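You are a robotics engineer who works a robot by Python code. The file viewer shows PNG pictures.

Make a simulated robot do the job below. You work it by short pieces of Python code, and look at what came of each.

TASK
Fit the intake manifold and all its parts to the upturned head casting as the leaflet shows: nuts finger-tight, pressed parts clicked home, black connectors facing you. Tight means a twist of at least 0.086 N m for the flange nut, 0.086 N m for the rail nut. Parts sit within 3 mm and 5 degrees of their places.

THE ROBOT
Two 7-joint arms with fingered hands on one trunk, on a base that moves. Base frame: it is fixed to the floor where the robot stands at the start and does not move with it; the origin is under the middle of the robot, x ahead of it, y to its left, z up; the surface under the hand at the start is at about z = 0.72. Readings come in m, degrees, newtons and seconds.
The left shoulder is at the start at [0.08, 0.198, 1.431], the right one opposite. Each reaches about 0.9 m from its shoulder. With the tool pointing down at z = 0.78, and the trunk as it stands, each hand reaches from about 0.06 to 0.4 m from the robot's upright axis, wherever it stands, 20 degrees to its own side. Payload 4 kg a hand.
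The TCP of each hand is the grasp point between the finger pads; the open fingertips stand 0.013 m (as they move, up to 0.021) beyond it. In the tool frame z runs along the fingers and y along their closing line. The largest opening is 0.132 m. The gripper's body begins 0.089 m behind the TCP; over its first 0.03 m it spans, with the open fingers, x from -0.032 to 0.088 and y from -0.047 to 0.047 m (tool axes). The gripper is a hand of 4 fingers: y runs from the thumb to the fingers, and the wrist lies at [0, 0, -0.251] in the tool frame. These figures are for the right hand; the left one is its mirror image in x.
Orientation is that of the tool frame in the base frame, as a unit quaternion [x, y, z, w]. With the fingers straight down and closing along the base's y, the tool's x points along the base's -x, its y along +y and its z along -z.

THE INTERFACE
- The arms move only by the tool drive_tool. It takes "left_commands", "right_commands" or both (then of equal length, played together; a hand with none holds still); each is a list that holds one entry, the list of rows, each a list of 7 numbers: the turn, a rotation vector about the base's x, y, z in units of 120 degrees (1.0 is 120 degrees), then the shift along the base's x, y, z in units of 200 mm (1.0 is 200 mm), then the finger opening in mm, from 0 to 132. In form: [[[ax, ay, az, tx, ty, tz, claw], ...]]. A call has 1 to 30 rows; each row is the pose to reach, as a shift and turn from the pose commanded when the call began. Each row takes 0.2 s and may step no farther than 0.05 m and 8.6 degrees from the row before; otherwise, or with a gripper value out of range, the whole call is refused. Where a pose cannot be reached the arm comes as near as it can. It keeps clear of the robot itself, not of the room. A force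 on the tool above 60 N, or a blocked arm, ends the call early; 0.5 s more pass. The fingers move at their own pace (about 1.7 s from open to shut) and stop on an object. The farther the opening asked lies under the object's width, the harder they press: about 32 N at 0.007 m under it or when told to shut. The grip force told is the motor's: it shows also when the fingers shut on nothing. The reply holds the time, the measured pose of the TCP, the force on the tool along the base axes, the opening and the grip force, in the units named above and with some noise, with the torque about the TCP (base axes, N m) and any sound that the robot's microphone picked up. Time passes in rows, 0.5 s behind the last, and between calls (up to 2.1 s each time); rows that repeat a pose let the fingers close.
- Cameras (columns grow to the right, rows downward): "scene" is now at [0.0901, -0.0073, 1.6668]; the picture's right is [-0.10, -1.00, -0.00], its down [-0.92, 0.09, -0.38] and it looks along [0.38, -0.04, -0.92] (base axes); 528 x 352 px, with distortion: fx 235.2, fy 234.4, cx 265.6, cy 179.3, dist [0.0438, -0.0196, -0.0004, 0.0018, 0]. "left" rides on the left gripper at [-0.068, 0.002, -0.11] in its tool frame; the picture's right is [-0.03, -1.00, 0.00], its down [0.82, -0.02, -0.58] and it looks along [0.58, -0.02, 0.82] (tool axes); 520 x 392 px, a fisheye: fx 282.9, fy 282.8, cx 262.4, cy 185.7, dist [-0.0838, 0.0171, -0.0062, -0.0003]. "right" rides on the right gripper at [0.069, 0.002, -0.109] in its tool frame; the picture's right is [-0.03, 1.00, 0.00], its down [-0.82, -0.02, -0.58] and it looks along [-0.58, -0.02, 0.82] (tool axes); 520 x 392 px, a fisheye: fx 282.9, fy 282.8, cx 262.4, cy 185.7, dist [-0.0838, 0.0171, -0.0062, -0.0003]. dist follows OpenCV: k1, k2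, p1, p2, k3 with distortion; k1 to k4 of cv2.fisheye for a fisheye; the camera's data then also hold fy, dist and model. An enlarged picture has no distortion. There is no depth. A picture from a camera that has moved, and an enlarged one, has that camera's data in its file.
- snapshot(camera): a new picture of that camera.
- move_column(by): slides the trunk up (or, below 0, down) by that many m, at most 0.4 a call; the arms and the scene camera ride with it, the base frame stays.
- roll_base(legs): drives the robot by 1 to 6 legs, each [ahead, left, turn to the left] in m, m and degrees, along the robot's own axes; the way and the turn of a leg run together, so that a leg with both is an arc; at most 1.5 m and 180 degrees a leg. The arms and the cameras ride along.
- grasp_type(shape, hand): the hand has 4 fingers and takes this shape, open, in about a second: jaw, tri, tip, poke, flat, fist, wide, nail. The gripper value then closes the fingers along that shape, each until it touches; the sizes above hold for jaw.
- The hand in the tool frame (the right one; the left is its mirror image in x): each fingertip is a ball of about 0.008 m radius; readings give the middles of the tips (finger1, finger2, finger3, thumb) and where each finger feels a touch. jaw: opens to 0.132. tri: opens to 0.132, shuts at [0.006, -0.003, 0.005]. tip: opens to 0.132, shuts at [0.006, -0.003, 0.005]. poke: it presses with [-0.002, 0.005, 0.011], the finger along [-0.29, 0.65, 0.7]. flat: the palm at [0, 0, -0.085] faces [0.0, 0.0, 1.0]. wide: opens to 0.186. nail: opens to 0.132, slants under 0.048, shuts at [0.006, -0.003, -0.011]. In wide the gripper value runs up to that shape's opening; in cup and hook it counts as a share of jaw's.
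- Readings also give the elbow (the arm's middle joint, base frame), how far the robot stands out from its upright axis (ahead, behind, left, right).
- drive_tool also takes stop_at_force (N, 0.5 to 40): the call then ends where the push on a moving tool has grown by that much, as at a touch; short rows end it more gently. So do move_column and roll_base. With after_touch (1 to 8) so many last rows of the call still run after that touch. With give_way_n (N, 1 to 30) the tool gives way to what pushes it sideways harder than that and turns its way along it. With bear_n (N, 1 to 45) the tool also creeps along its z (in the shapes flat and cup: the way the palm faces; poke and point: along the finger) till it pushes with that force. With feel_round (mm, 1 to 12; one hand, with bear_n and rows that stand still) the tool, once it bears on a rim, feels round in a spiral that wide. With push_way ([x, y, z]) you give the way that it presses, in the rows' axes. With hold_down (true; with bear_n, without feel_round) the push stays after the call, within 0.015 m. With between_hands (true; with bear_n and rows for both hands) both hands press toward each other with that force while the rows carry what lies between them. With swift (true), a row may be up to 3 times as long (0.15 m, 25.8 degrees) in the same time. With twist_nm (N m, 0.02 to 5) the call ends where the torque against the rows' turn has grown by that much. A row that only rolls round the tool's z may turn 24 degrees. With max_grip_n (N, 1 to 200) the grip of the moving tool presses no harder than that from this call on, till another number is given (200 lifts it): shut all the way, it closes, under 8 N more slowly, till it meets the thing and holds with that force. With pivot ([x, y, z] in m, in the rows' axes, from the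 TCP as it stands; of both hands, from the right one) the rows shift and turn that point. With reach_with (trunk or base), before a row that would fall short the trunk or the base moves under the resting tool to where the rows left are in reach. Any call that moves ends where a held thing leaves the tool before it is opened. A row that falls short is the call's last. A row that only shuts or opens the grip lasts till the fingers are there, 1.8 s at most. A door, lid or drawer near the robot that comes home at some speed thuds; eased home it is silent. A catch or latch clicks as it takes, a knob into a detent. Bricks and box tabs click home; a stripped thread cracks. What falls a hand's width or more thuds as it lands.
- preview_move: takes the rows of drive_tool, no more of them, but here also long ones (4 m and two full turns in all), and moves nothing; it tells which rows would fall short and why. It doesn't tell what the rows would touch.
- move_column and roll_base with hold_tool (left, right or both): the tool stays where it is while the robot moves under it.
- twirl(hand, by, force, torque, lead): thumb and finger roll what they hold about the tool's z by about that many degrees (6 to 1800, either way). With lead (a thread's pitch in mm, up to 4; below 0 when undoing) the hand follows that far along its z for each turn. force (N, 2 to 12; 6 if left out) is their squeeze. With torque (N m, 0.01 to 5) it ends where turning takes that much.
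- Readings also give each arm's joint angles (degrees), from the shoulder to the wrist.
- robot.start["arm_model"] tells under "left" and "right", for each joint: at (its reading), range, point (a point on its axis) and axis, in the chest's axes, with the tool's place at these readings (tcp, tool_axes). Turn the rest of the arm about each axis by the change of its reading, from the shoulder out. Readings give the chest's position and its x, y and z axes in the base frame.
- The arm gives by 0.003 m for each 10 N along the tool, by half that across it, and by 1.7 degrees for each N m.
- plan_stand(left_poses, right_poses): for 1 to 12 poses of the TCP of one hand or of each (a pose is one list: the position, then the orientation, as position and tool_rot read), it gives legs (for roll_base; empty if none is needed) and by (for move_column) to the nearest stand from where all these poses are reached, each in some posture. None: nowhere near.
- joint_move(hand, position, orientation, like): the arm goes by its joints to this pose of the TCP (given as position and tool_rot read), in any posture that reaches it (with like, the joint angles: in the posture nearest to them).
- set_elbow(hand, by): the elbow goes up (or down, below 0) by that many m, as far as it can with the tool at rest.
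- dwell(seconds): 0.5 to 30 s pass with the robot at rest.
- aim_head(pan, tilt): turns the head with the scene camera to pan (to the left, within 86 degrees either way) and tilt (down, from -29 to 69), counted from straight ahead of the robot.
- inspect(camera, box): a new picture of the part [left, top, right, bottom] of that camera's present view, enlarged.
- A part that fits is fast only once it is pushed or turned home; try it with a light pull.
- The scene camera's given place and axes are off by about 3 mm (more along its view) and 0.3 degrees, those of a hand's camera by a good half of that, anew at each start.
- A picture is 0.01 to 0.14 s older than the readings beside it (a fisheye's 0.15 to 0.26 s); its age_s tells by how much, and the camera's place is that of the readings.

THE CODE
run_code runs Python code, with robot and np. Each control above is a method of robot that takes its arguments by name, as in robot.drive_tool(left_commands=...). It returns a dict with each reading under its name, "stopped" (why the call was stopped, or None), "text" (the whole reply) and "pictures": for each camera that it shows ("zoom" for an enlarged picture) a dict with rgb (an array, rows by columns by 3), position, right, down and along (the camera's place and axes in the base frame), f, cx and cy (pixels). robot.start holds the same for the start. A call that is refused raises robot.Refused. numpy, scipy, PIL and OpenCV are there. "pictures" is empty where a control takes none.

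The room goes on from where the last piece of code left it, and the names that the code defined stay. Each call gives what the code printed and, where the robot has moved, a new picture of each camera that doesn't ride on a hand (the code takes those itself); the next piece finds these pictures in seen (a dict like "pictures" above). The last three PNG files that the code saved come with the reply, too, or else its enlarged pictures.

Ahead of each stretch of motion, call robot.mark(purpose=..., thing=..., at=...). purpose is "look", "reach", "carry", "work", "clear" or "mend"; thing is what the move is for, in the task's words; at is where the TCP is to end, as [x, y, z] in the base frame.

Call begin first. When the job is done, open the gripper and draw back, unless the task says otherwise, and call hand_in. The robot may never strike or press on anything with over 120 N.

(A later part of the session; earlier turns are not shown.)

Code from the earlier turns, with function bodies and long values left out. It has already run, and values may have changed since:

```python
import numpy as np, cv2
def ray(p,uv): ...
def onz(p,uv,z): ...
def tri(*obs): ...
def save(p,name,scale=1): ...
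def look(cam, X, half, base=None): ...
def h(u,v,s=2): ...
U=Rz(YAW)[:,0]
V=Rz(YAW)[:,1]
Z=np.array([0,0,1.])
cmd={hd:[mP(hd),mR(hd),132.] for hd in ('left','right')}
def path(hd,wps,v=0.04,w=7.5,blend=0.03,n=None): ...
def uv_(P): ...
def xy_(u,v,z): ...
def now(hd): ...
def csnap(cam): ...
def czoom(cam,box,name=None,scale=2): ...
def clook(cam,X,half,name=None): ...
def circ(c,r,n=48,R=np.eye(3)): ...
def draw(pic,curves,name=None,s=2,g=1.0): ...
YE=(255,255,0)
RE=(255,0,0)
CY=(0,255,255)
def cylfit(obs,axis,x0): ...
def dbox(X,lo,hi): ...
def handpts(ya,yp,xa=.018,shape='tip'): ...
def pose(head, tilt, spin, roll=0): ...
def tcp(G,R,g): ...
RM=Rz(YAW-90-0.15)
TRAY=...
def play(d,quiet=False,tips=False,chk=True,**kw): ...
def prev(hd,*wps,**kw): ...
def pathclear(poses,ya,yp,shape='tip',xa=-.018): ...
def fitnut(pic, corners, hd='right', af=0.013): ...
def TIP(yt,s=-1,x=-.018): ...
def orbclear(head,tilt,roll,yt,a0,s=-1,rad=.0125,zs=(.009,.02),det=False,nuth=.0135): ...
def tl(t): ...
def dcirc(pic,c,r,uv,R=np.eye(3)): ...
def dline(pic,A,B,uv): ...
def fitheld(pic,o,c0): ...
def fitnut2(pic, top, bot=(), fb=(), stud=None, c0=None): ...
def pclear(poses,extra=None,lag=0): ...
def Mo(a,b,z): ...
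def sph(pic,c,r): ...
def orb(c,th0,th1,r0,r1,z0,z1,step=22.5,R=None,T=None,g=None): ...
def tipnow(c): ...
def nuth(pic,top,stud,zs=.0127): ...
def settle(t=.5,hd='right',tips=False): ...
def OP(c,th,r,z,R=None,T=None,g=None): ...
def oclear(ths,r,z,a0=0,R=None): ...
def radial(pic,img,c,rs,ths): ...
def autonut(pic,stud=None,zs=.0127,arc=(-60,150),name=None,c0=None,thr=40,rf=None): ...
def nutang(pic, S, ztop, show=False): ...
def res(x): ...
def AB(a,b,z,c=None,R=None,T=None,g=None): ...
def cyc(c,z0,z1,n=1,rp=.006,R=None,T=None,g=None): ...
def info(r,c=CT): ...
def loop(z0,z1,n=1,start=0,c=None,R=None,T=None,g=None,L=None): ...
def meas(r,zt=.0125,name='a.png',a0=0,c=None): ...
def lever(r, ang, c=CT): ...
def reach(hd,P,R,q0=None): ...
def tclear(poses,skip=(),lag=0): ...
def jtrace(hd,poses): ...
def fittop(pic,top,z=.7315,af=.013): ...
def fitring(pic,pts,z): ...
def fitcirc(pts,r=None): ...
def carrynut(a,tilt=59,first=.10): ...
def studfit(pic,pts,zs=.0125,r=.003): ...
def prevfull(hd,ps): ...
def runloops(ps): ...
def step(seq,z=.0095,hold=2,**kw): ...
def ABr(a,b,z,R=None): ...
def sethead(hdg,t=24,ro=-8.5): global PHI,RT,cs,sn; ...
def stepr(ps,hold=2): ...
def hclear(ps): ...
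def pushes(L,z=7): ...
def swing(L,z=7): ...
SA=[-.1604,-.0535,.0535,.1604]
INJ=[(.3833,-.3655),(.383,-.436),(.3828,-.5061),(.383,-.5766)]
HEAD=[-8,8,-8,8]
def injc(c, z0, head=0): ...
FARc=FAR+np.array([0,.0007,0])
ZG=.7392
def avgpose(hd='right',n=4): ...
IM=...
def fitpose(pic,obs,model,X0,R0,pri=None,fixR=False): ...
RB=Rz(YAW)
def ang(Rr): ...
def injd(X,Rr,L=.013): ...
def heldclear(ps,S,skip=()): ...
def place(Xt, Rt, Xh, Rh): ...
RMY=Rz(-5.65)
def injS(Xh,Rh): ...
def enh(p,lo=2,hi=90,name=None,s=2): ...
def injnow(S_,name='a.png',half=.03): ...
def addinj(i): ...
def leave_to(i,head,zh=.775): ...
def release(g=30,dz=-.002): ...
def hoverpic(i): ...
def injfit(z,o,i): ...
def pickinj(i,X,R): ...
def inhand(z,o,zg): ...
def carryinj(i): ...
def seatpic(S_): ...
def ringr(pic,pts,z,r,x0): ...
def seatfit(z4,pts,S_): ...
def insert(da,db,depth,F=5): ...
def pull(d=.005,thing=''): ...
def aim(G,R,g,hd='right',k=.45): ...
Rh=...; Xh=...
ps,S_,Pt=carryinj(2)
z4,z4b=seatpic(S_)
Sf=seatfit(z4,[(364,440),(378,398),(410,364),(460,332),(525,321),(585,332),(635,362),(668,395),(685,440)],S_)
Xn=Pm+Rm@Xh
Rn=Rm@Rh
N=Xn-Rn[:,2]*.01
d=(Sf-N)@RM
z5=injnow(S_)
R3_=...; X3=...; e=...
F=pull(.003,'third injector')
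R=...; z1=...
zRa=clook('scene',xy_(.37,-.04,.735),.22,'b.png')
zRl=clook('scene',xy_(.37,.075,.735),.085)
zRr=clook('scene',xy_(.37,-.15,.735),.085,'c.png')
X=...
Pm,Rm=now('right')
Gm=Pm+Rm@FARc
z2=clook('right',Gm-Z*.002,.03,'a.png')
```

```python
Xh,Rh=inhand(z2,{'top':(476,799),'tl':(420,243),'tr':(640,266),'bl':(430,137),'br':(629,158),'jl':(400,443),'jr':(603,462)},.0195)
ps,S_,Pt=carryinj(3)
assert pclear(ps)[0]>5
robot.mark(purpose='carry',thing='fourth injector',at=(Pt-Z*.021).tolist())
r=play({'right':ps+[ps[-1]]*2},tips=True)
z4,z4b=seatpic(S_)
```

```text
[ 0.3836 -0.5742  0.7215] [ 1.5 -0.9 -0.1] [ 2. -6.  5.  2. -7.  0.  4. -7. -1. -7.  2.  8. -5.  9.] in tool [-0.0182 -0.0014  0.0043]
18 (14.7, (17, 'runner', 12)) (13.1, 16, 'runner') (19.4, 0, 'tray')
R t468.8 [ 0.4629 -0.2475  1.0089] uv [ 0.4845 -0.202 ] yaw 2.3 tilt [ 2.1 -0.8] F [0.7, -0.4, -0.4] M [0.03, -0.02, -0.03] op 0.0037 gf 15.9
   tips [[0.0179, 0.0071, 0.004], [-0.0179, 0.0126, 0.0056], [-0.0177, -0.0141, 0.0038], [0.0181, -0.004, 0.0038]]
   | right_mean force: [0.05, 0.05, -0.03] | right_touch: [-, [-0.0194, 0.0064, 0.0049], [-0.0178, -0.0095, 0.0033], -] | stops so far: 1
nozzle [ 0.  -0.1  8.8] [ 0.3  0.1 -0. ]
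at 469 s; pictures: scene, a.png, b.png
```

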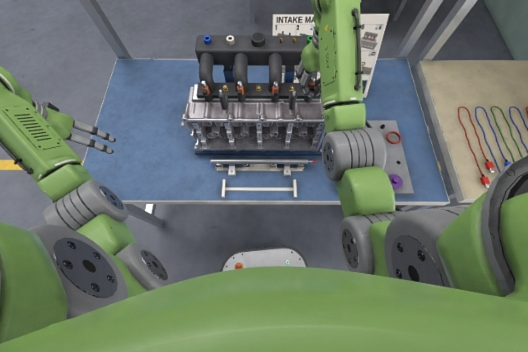

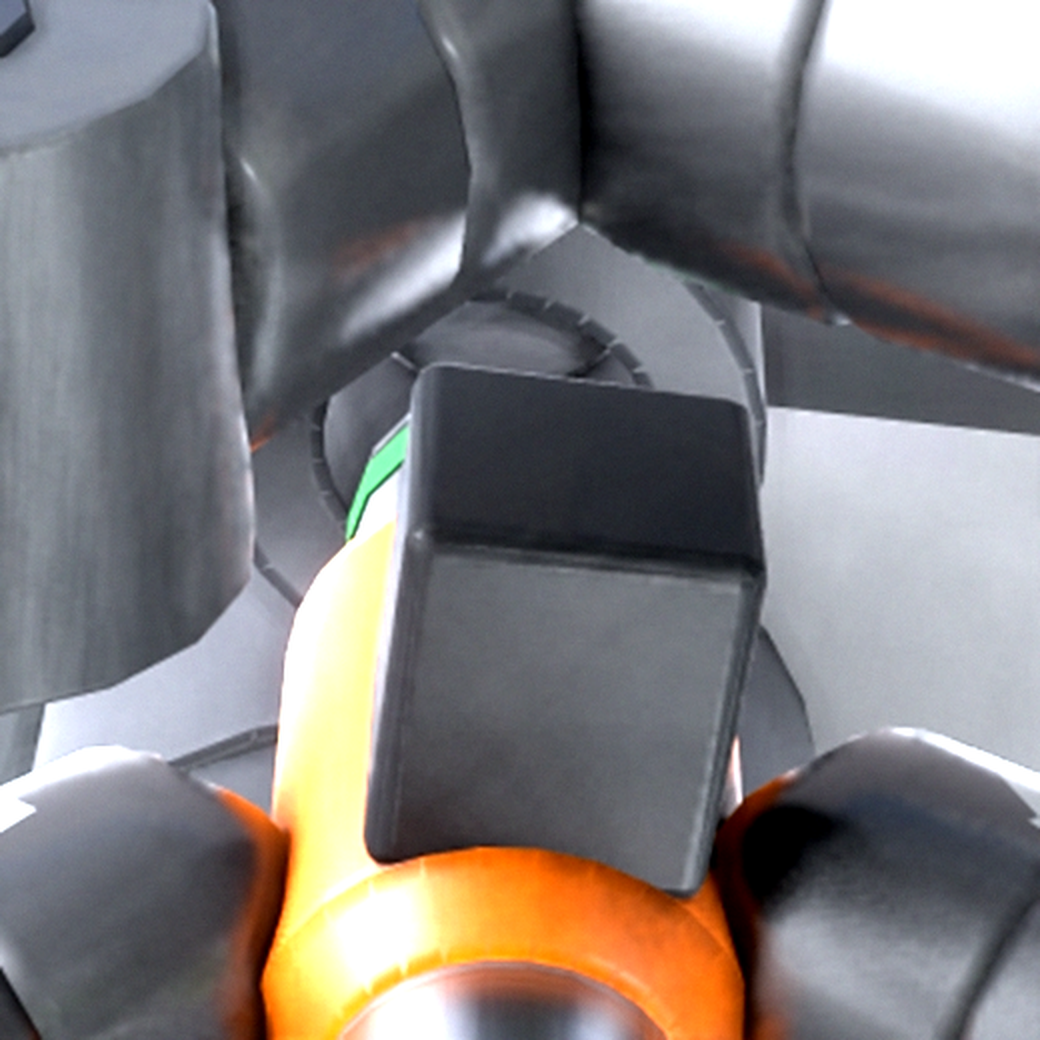

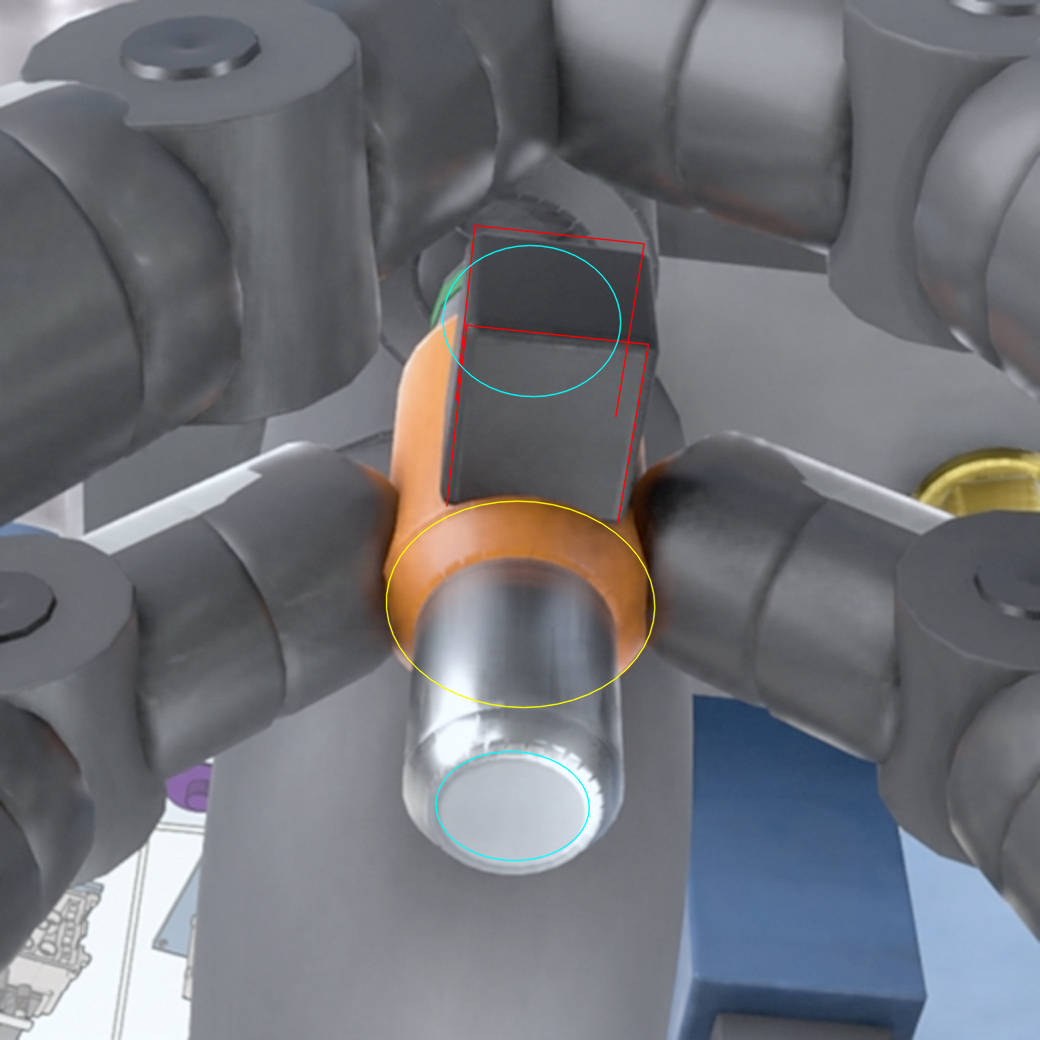

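```python
Sf=seatfit(z4,[(345,510),(326,465),(326,415),(470,302),(515,304),(570,323),(608,350),(635,385)],S_)
Pm,Rm=now('right'); Xn=Pm+Rm@Xh; Rn=Rm@Rh; N=Xn-Rn[:,2]*.01
d=(Sf-N)@RM; print(d*1e3,(cmd['right'][0]-Pm)@RM*1e3)
r=insert(d[0]-.0005,d[1]-.0006,-d[2]+.014)
z5=injnow(S_)
```

```text
seat [2.  1.4 0. ] 0.00731 [2.1 1.3 0. ]
[ 2.0848  1.3822 -8.8458] [-0.2086  0.0256  0.1371]
R t470.2 [ 0.4635 -0.2478  0.9879] uv [ 0.4851 -0.2023] yaw 2.4 tilt [ 2.2 -0.9] F [0.7, 1.3, 2.6] M [-0.02, -0.03, -0.02] op 0.0035 gf 16.0
   tips [[0.0171, 0.005, 0.0031], [-0.0186, 0.0114, 0.0044], [-0.0176, -0.0146, 0.0035], [0.0184, -0.0033, 0.0043]]
   | right_touch: [-, [-0.0183, 0.0066, 0.0033], [-0.018, -0.01, 0.0041], -] | heard: snap | stops so far: 1
nozzle [  0.3   0.6 -12.1] [ 0.1 -0.1  0.1] F(M) [-1.4  0.6  2.6]
at 470 s; pictures: scene, a.png
```

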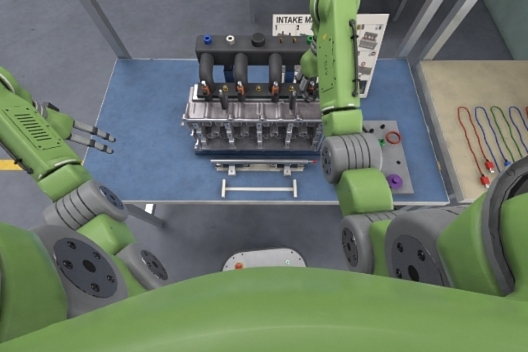

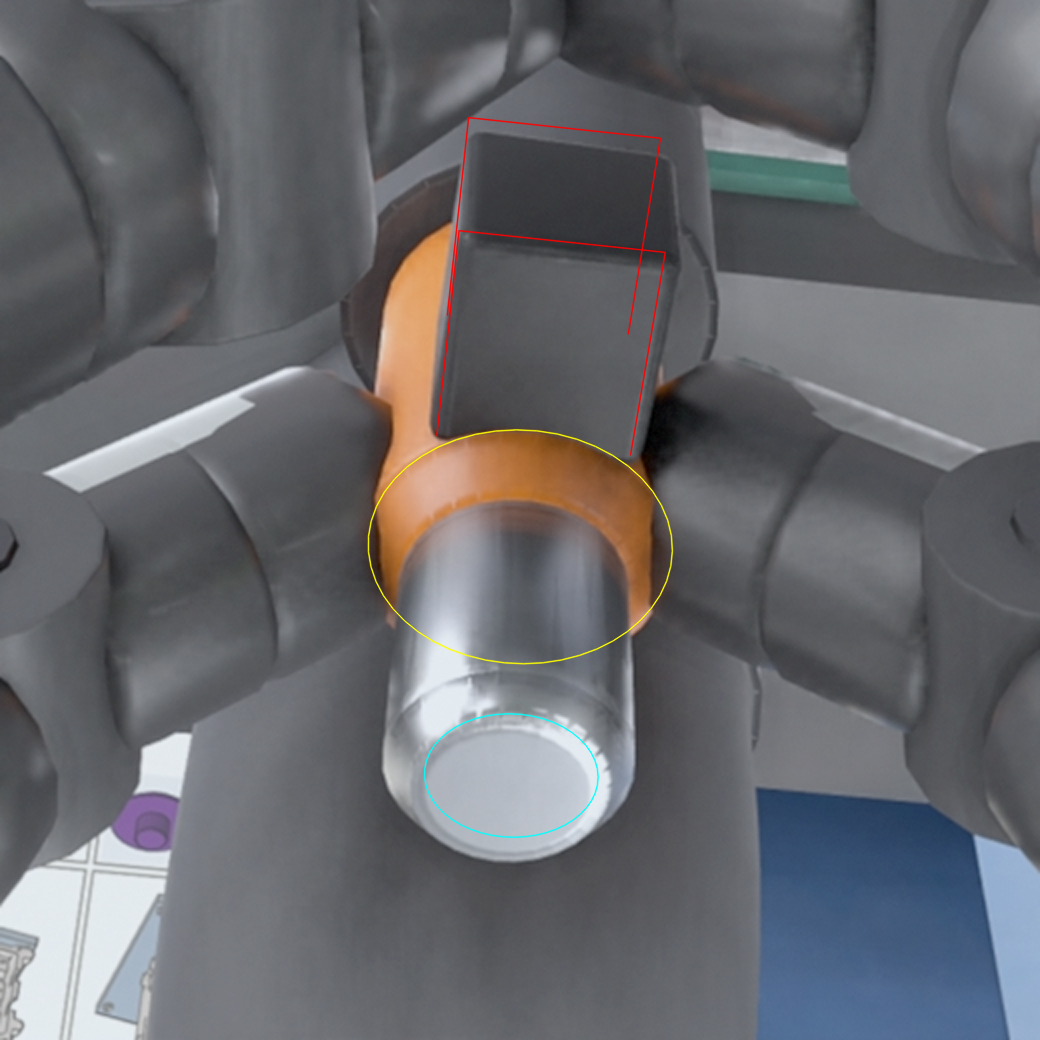

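```python
X3,R3_,e=fitpose(z5,{'top':(510,792),'tl':(458,243),'tr':(678,264),'bl':(472,134),'br':(670,158),'jl':(436,436),'jr':(636,460)},IM,S_-Z*.002,RB,pri=lambda X,Rr:[(X[2]-S_[2]+.002)/.002]); print((X3-S_)@RM*1e3,ang(R3_),e.ravel())
F=pull(.0045,'fourth injector')
if F<-1.8:
    addinj(3); [TRAY.pop(k,None) for k in ('inj4','con4')]
    robot.mark(purpose='clear',thing='fourth injector',at=(cmd['right'][0]+Z*.05).tolist())
    r=play({'right':release()})
save(zRl,'a.png',2); save(csnap('left'),'l.png',2)
```

```text
[ 0.0195  0.6754 -1.4515] [ 0.6  0.  -0.5] [ 0. -5.  6. -1. -7.  2.  3. -7. -3. -7.  3. 10. -3.  8.]
R t471.1 [ 0.4645 -0.247   0.9892] uv [ 0.486  -0.2013] yaw 2.5 tilt [ 1.9 -1. ] F [4.4, 1.1, -2.5] M [0.03, 0.08, 0.0] op 0.0034 gf 16.1
   | right_mean force: [3.68, 1.15, -3.8] | right_touch: [-, [-0.0181, 0.0069, 0.0047], [-0.0184, -0.0097, 0.0041], -] | stops so far: 1
R t472.4 [ 0.4634 -0.2486  0.9892] uv [ 0.4851 -0.2031] yaw 2.3 tilt [ 2.  -0.9] F [0.0, 0.2, 0.3] M [0.01, 0.03, -0.03] op 0.0309 gf 0.2
   | stops so far: 1
at 472 s; pictures: scene, a.png, l.png
```

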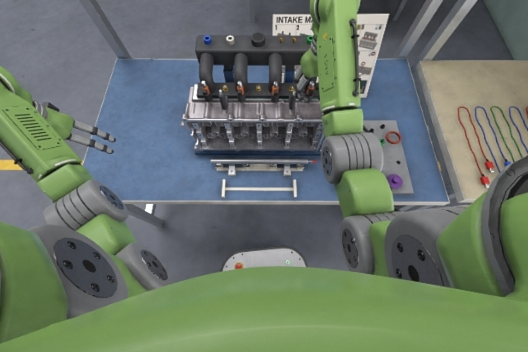

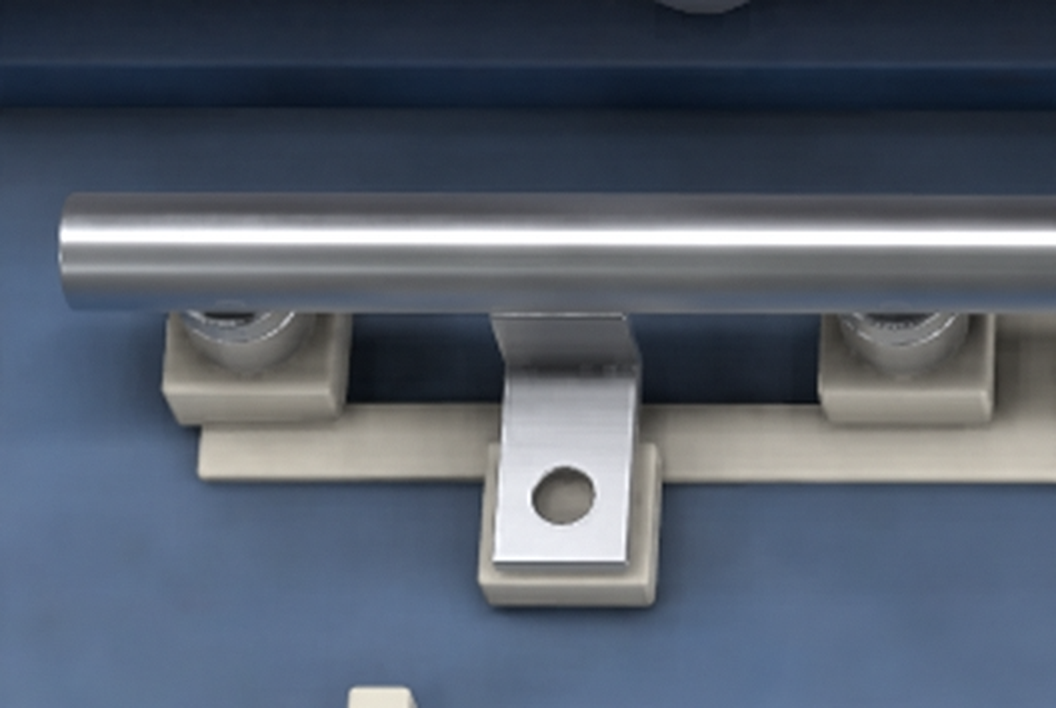

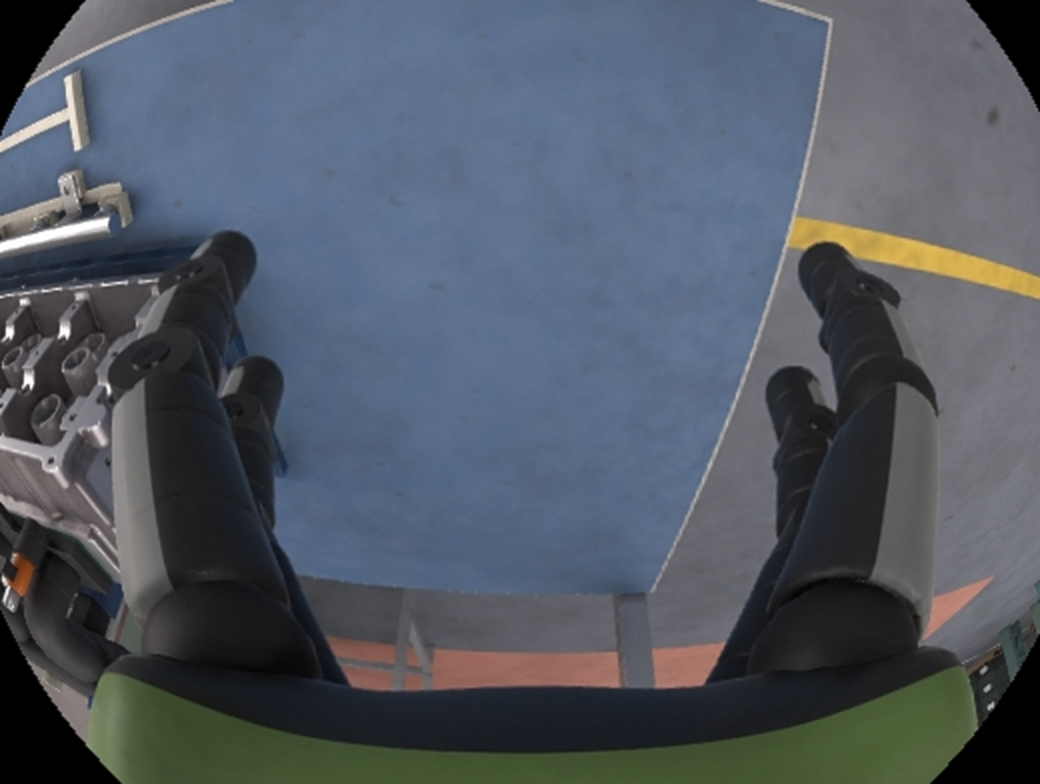

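```python
zLr=czoom('left',[0,70,75,145],'a.png')
zLi=czoom('left',[0,250,70,320],'b.png')
zRm=clook('scene',xy_(.42,-.04,.80),.13,'c.png')
```

```text
at 472 s; pictures: a.png, b.png, c.png
```

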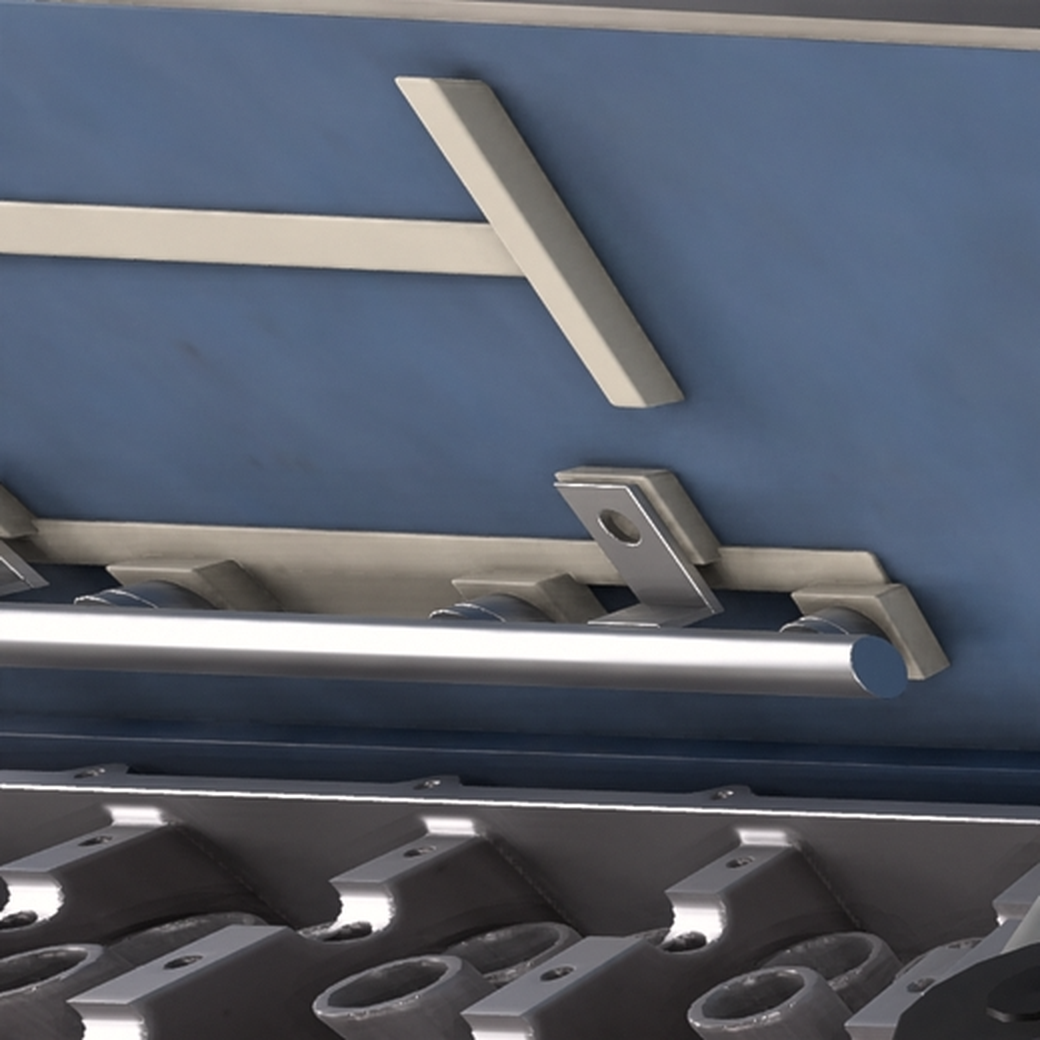

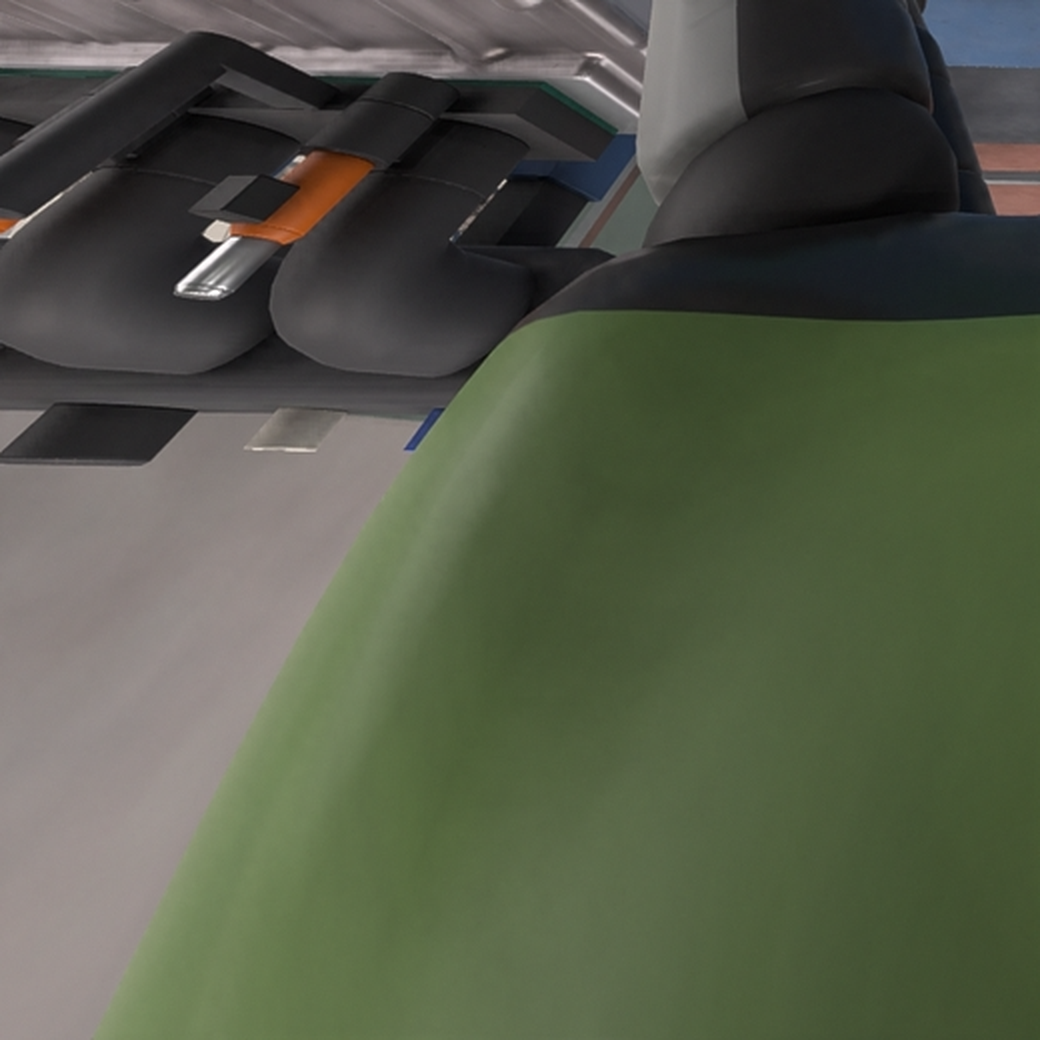

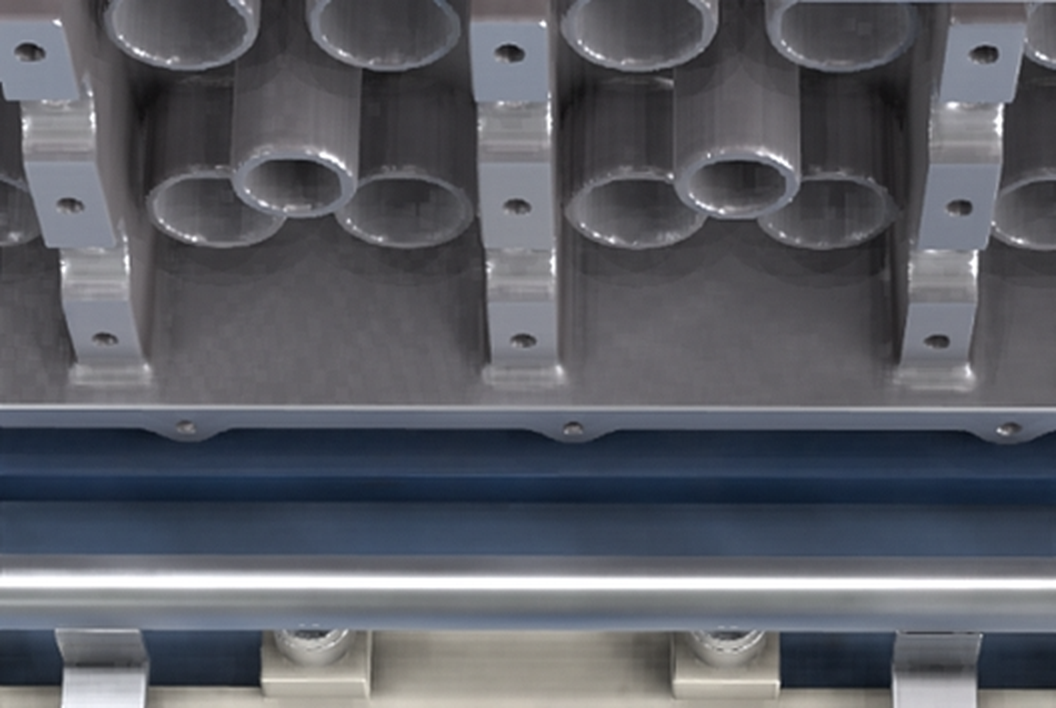

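```python
def T2(*obs):
    X,e=tri(*[(p,h(*q)) for p,q in obs]); return uv_(X),e
print('hole L',*T2((zRl,(563,495)),(zLr,(620,526))))
print('tab corner +v',*T2((zRl,(494,562)),(zLr,(629,485))),'-v',*T2((zRl,(628,563)),(zLr,(555,484))))
print('end',*T2((zRl,(62,250)),(zLr,(879,665))))
print('block corner',*T2((zRl,(163,388)),(zLr,(905,584))))
print('casting hole',*T2((zRm,(186,427)),(zLr,(723,793))),*T2((zRm,(573,428)),(zLr,(430,784))))
print('tower hole',*T2((zRm,(104,339)),(zLr,(739,862))),*T2((zRm,(70,205)),(zLr,(558,973))))
print('tube',cylfit([(zRl,(300,193),1),(zRl,(300,312),-1),(zLr,(800,634),-1),(zLr,(800,695),1)],V,[.383,.741,.009]))
for z in (.718,.720,.722): print(z,'holes',uv_(onz(zRl,h(563,495),z)),uv_(onz(zRr,h(481,506),z)))
print('right end',uv_(onz(zRr,h(970,270),.742)),uv_(onz(zRa,h(1051,320),.742)))
print(fitring(zRl,[(563,466),(595,495),(563,525),(531,495),(585,474),(541,516)],.72))
```

```text
hole L [0.3481 0.0703 0.7144] [0.41, 0.41]
tab corner +v [0.3366 0.081  0.7135] [0.51, 0.51] -v [0.3366 0.0593 0.7139] [0.16, 0.16]
end [0.3798 0.1488 0.7392] [0.64, 0.64]
block corner [0.3687 0.1389 0.7051] [3.14, 3.14]
casting hole [0.4348 0.0507 0.7251] [0.86, 0.86] [ 0.4347 -0.0517  0.7248] [0.74, 0.74]
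tower hole [0.4468 0.0696 0.7507] [0.57, 0.57] [0.447  0.0697 0.8136] [0.63, 0.63]
[0.3797 0.7398 0.0093] [ 0.3 -0.2  0.2 -0.3]
tube [0.3797 0.7398 0.0093]
0.718 holes [0.3469 0.0697 0.718 ] [ 0.3462 -0.1453  0.718 ]
0.72 holes [0.3461 0.0694 0.72  ] [ 0.3453 -0.1451  0.72  ]
0.722 holes [0.3452 0.0691 0.722 ] [ 0.3444 -0.1449  0.722 ]
right end [ 0.3775 -0.2242  0.742 ] [ 0.3778 -0.257   0.742 ]
(array([0.3459, 0.0694, 0.72  ]), np.float64(0.005155218102202451), np.float64(4.7292256242300375e-05))
at 472 s; pictures: none, as the robot has not moved
```

```python
RC=np.array([.380,-.0376,.740])
def fclear(ps):
    w=[]
    for i,(P,R,g) in enumerate(ps):
        yt=g/2000+.008; H=handpts(yt,yt,.018); H=np.vstack([H,[(0,y,z,.012) for y in (-.04,.04) for z in (-.11,-.14)],[(0,0,z,.05) for z in (-.17,-.21,-.25,-.3)]]); W=H[:,:3]@R.T+P; W=np.c_[W@U,W@V,W[:,2]]
        d=dbox(W,(.4347,-.275,.7),(.60,.23,.935))-H[:,3]; w.append(round(d.min()*1e3,1))
    return w
RR=pose(-.15,9,90); MID=np.array([0,.0007,.005])
Pg=tcp(xy_(RC[0],RC[1]-.002,RC[2]),RR,MID)
print(fclear([(Pg,RR,32),(Pg,RR,16),(Pg+Z*.1,RR,16),(Pg+Z*.14,RR,16)]),reach('right',Pg,RR))
Pp=tcp(Mo(.002,-.036,.079),RR,MID); print(reach('right',Pp,RR),pclear([(Pp,RR,34)]),reach('right',Pp+Z*.05,RR))
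P,Rc_,_=cmd['right']
Rh1=pose(-.15,13,90); Ph=tcp(xy_(RC[0]-.004,RC[1]-.002,RC[2]+.036),Rh1,MID)
wps=[(P+Z*.05,Rc_,30),(xy_(.40,-.15,1.03),pose(0,16,35),32),(xy_(.352,-.07,.92),pose(0,18,75),33),(Ph+Z*.04-U*.008,pose(-.15,15,90),33),(Ph,Rh1,33)]
ps=path('right',wps,v=.04,blend=.03)
print(len(ps),[pclear([q])[0] for q in ps[:8]],fclear(ps)); print(np.round(jtrace('right',ps))[::2]); print(prevfull('right',ps))
```

```text
[np.float64(4.7), np.float64(7.9), np.float64(7.9), np.float64(7.9)] (array([-25.,  -4.,  36.,  59., 145., 100.,   0.]), np.float64(0.0))
(array([-18.,  23.,  58.,  37., 122., 141., -33.]), np.float64(0.0)) (22.9, (0, 'runner', 36)) (array([-18.,  26.,  65.,  29., 117., 147., -37.]), np.float64(0.0))
16 [8.7, 17.2, 15.8, 20.7, 32.4, 34.9, 38.6, 43.7] [np.float64(61.0), np.float64(84.4), np.float64(85.0), np.float64(83.6), np.float64(85.2), np.float64(82.9), np.float64(69.7), np.float64(53.0), np.float64(40.5), np.float64(36.1), np.float64(37.4), np.float64(34.5), np.float64(28.3), np.float64(22.4), np.float64(15.9), np.float64(12.6)]
[[ -0.  14.  60.  46. 106. 163.  14.   0.]
 [ -3.   2.  76.  46. 106. 161.  10.   0.]
 [ -8. -14.  80.  63. 109. 156.   5.   0.]
 [-14. -22.  75.  75. 114. 148.   3.   0.]
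 [-20. -24.  68.  80. 119. 139.   0.   0.]
 [-25. -25.  62.  82. 124. 130.  -2.   0.]
 [-27. -20.  54.  75. 132. 117.  -2.   0.]
 [-27. -13.  46.  66. 139. 105.  -1.   0.]]
every row is in reach
right fingertips at the last pose, as now bent (base frame): [[0.348, -0.088, 0.771], [0.35, -0.052, 0.771], [0.396, -0.057, 0.781], [0.392, -0.093, 0.781]]
at 472 s; pictures: scene
```

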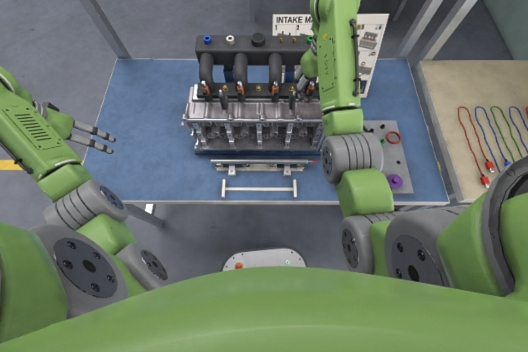

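```python
RR=pose(-.15,12,90); Pg=tcp(xy_(RC[0],RC[1]-.002,RC[2]),RR,MID)
Ph=Pg-RR[:,2]*.034
wps=[(P+Z*.05,Rc_,30),(xy_(.40,-.15,1.03),pose(0,16,35),32),(xy_(.352,-.07,.92),pose(0,18,75),33),(Ph+Z*.04-U*.010,pose(-.15,14,90),33),(Ph,RR,33)]
ps=path('right',wps,v=.04,blend=.03); print(min(fclear(ps)),pclear(ps))
robot.mark(purpose='reach',thing='fuel rail',at=Pg.tolist())
r=play({'right':ps+[ps[-1]]*2},tips=True)
def raild(X,Rr):
    # X: tube middle; Rr columns: away, left, up
    L=lambda *p:X+np.array(p,float)@Rr.T; o=[]
    for y in (-.187,-.1,0,.05,.1,.187): o.append((circ(L((0,y,0))[0],.0093,24,Rr[:,[2,0,1]]),CY))
    for s in (1,-1):
        o.append((circ(L((-.032,s*.1075,-.0255))[0],.005,24,Rr),YE)); o.append((L((-.012,s*.1075-.011,-.0255),(-.0435,s*.1075-.011,-.0255),(-.0435,s*.1075+.011,-.0255),(-.012,s*.1075+.011,-.0255)),YE))
    for y in SA: o.append((circ(L((0,y,-.0285))[0],.0095,24,Rr),RE))
    return o
p=csnap('right'); draw(p,raild(xy_(*RC),RMY),'r.png')
zr1=clook('right',xy_(.365,.06,.725),.07); draw(zr1,raild(xy_(*RC),RMY),'a.png')
```

```text
14.6 (8.7, (0, 'inj3', 0))
R t476.6 [ 0.3687 -0.0747  0.7787] uv [ 0.3741 -0.039 ] yaw 84.5 tilt [11.6 -1.2] F [0.0, -0.6, 0.1] M [-0.05, -0.01, -0.02] op 0.0332 gf 0.0
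   tips [[0.0182, 0.0243, 0.005], [-0.018, 0.0246, 0.0053], [-0.0175, -0.0241, 0.0051], [0.0183, -0.0249, 0.0048]]
   | right_mean force: [0.0, -0.02, -0.3] | stops so far: 1
at 477 s; pictures: scene, r.png, a.png
```

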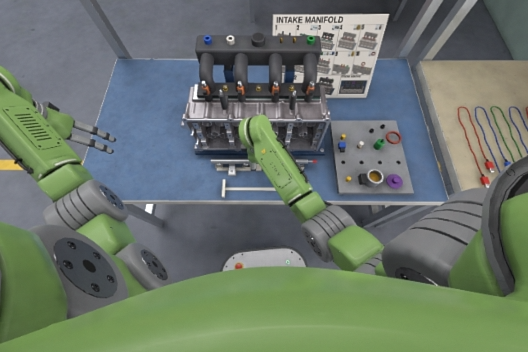

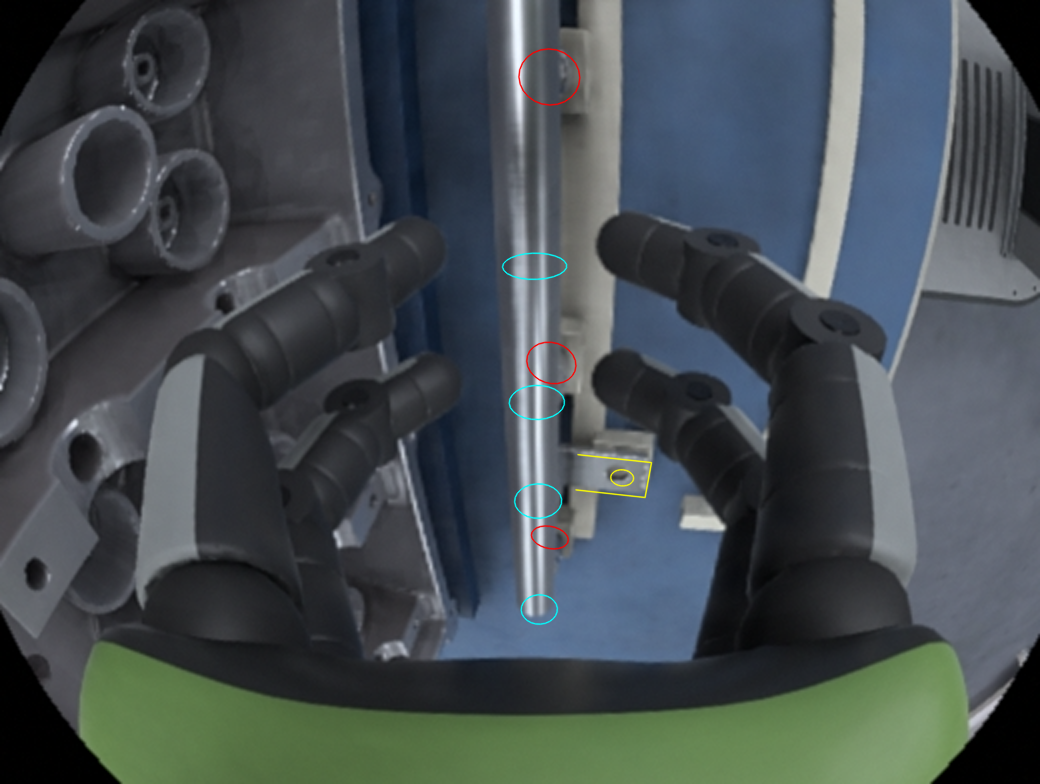

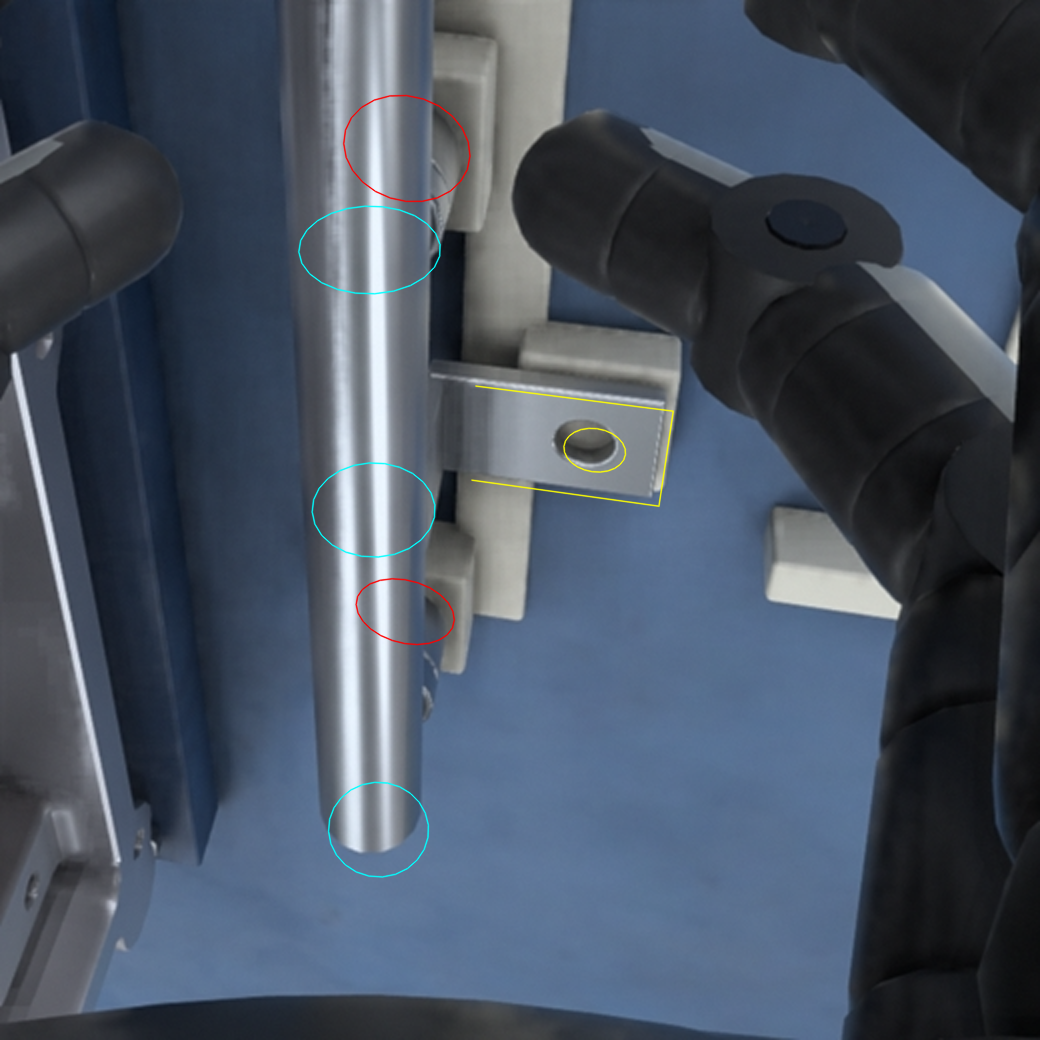

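```python
print('hole',*T2((zRl,(563,495)),(zLr,(620,526)),(zr1,(585,442))),*T2((zLr,(620,526)),(zr1,(585,442))))
print('corner',*T2((zLr,(629,485)),(zr1,(650,495))),*T2((zLr,(555,484)),(zr1,(663,403))))
print(cylfit([(zRl,(300,193),1),(zRl,(300,312),-1),(zr1,(281,100),1),(zr1,(432,100),-1),(zr1,(318,790),1),(zr1,(421,790),-1)],V,[.383,.741,.009]))
print(cylfit([(zLr,(800,634),1),(zLr,(800,695),-1),(zRl,(300,193),1),(zRl,(300,312),-1)],V,[.383,.741,.009]))
o,d=ray(zr1,h(372,853)); print('end top at v=.149',uv_(o+d*((.149-o@V)/(d@V))))
print(cmd['right'][0]-now('right')[0])
```

```text
hole [0.3489 0.0699 0.7134] [0.53, 1.04, 0.99] [0.3489 0.0693 0.7134] [0.94, 0.94]
corner [0.3373 0.0804 0.7127] [1.03, 1.03] [0.3375 0.0586 0.7132] [0.88, 0.88]
[0.3831 0.733  0.0097] [-0.1  0.1 -0.3 -0.3  0.4  0.2]
[0.3831 0.733  0.0097]
[0.3329 0.8426 0.0011] [ -3.3  11.    3.3 -11. ]
[0.3329 0.8426 0.0011]
end top at v=.149 [0.3806 0.149  0.7452]
[-0.0016 -0.0004 -0.0005]
at 477 s; pictures: none, as the robot has not moved
```

```python
RC=np.array([.3818,-.0380,.7375])
P,Rc_=aim(xy_(RC[0],RC[1]-.002,RC[2]),RR,MID)
ps=path('right',[(P,Rc_,31)],n=3)
r=play({'right':ps+[(P,Rc_,0)]*3},max_grip_n=30,tips=True)
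Pm,Rm=now('right'); print(uv_(Pm+Rm@MID))
p=csnap('right'); draw(p,raild(xy_(*RC),RMY),'r.png')
zr2=clook('right',xy_(.365,.06,.725),.06); draw(zr2,raild(xy_(*RC),RMY),'a.png'); Pgr,Rgr=Pm,Rm
zLr2=czoom('left',[0,70,75,145],'b.png')
```

```text
R t479.6 [ 0.3755 -0.0755  0.7413] uv [ 0.381  -0.0392] yaw 84.6 tilt [11.7 -1.3] F [0.7, 0.7, 0.6] M [-0.01, 0.01, 0.0] op 0.0142 gf 29.5
   tips [[0.0184, 0.0162, 0.0041], [-0.018, 0.0141, 0.0057], [-0.0178, -0.0115, 0.0046], [0.0178, -0.0119, 0.0046]]
   | right_mean force: [-0.23, 0.13, -0.15] | right_touch: [[0.0179, 0.0101, 0.0037], [-0.0178, 0.011, 0.0047], [-0.018, -0.0078, 0.0044], [0.018, -0.0073, 0.0036]] | stops so far: 1
[ 0.3813 -0.0392  0.7362]
at 480 s; pictures: scene, r.png, a.png, b.png
```

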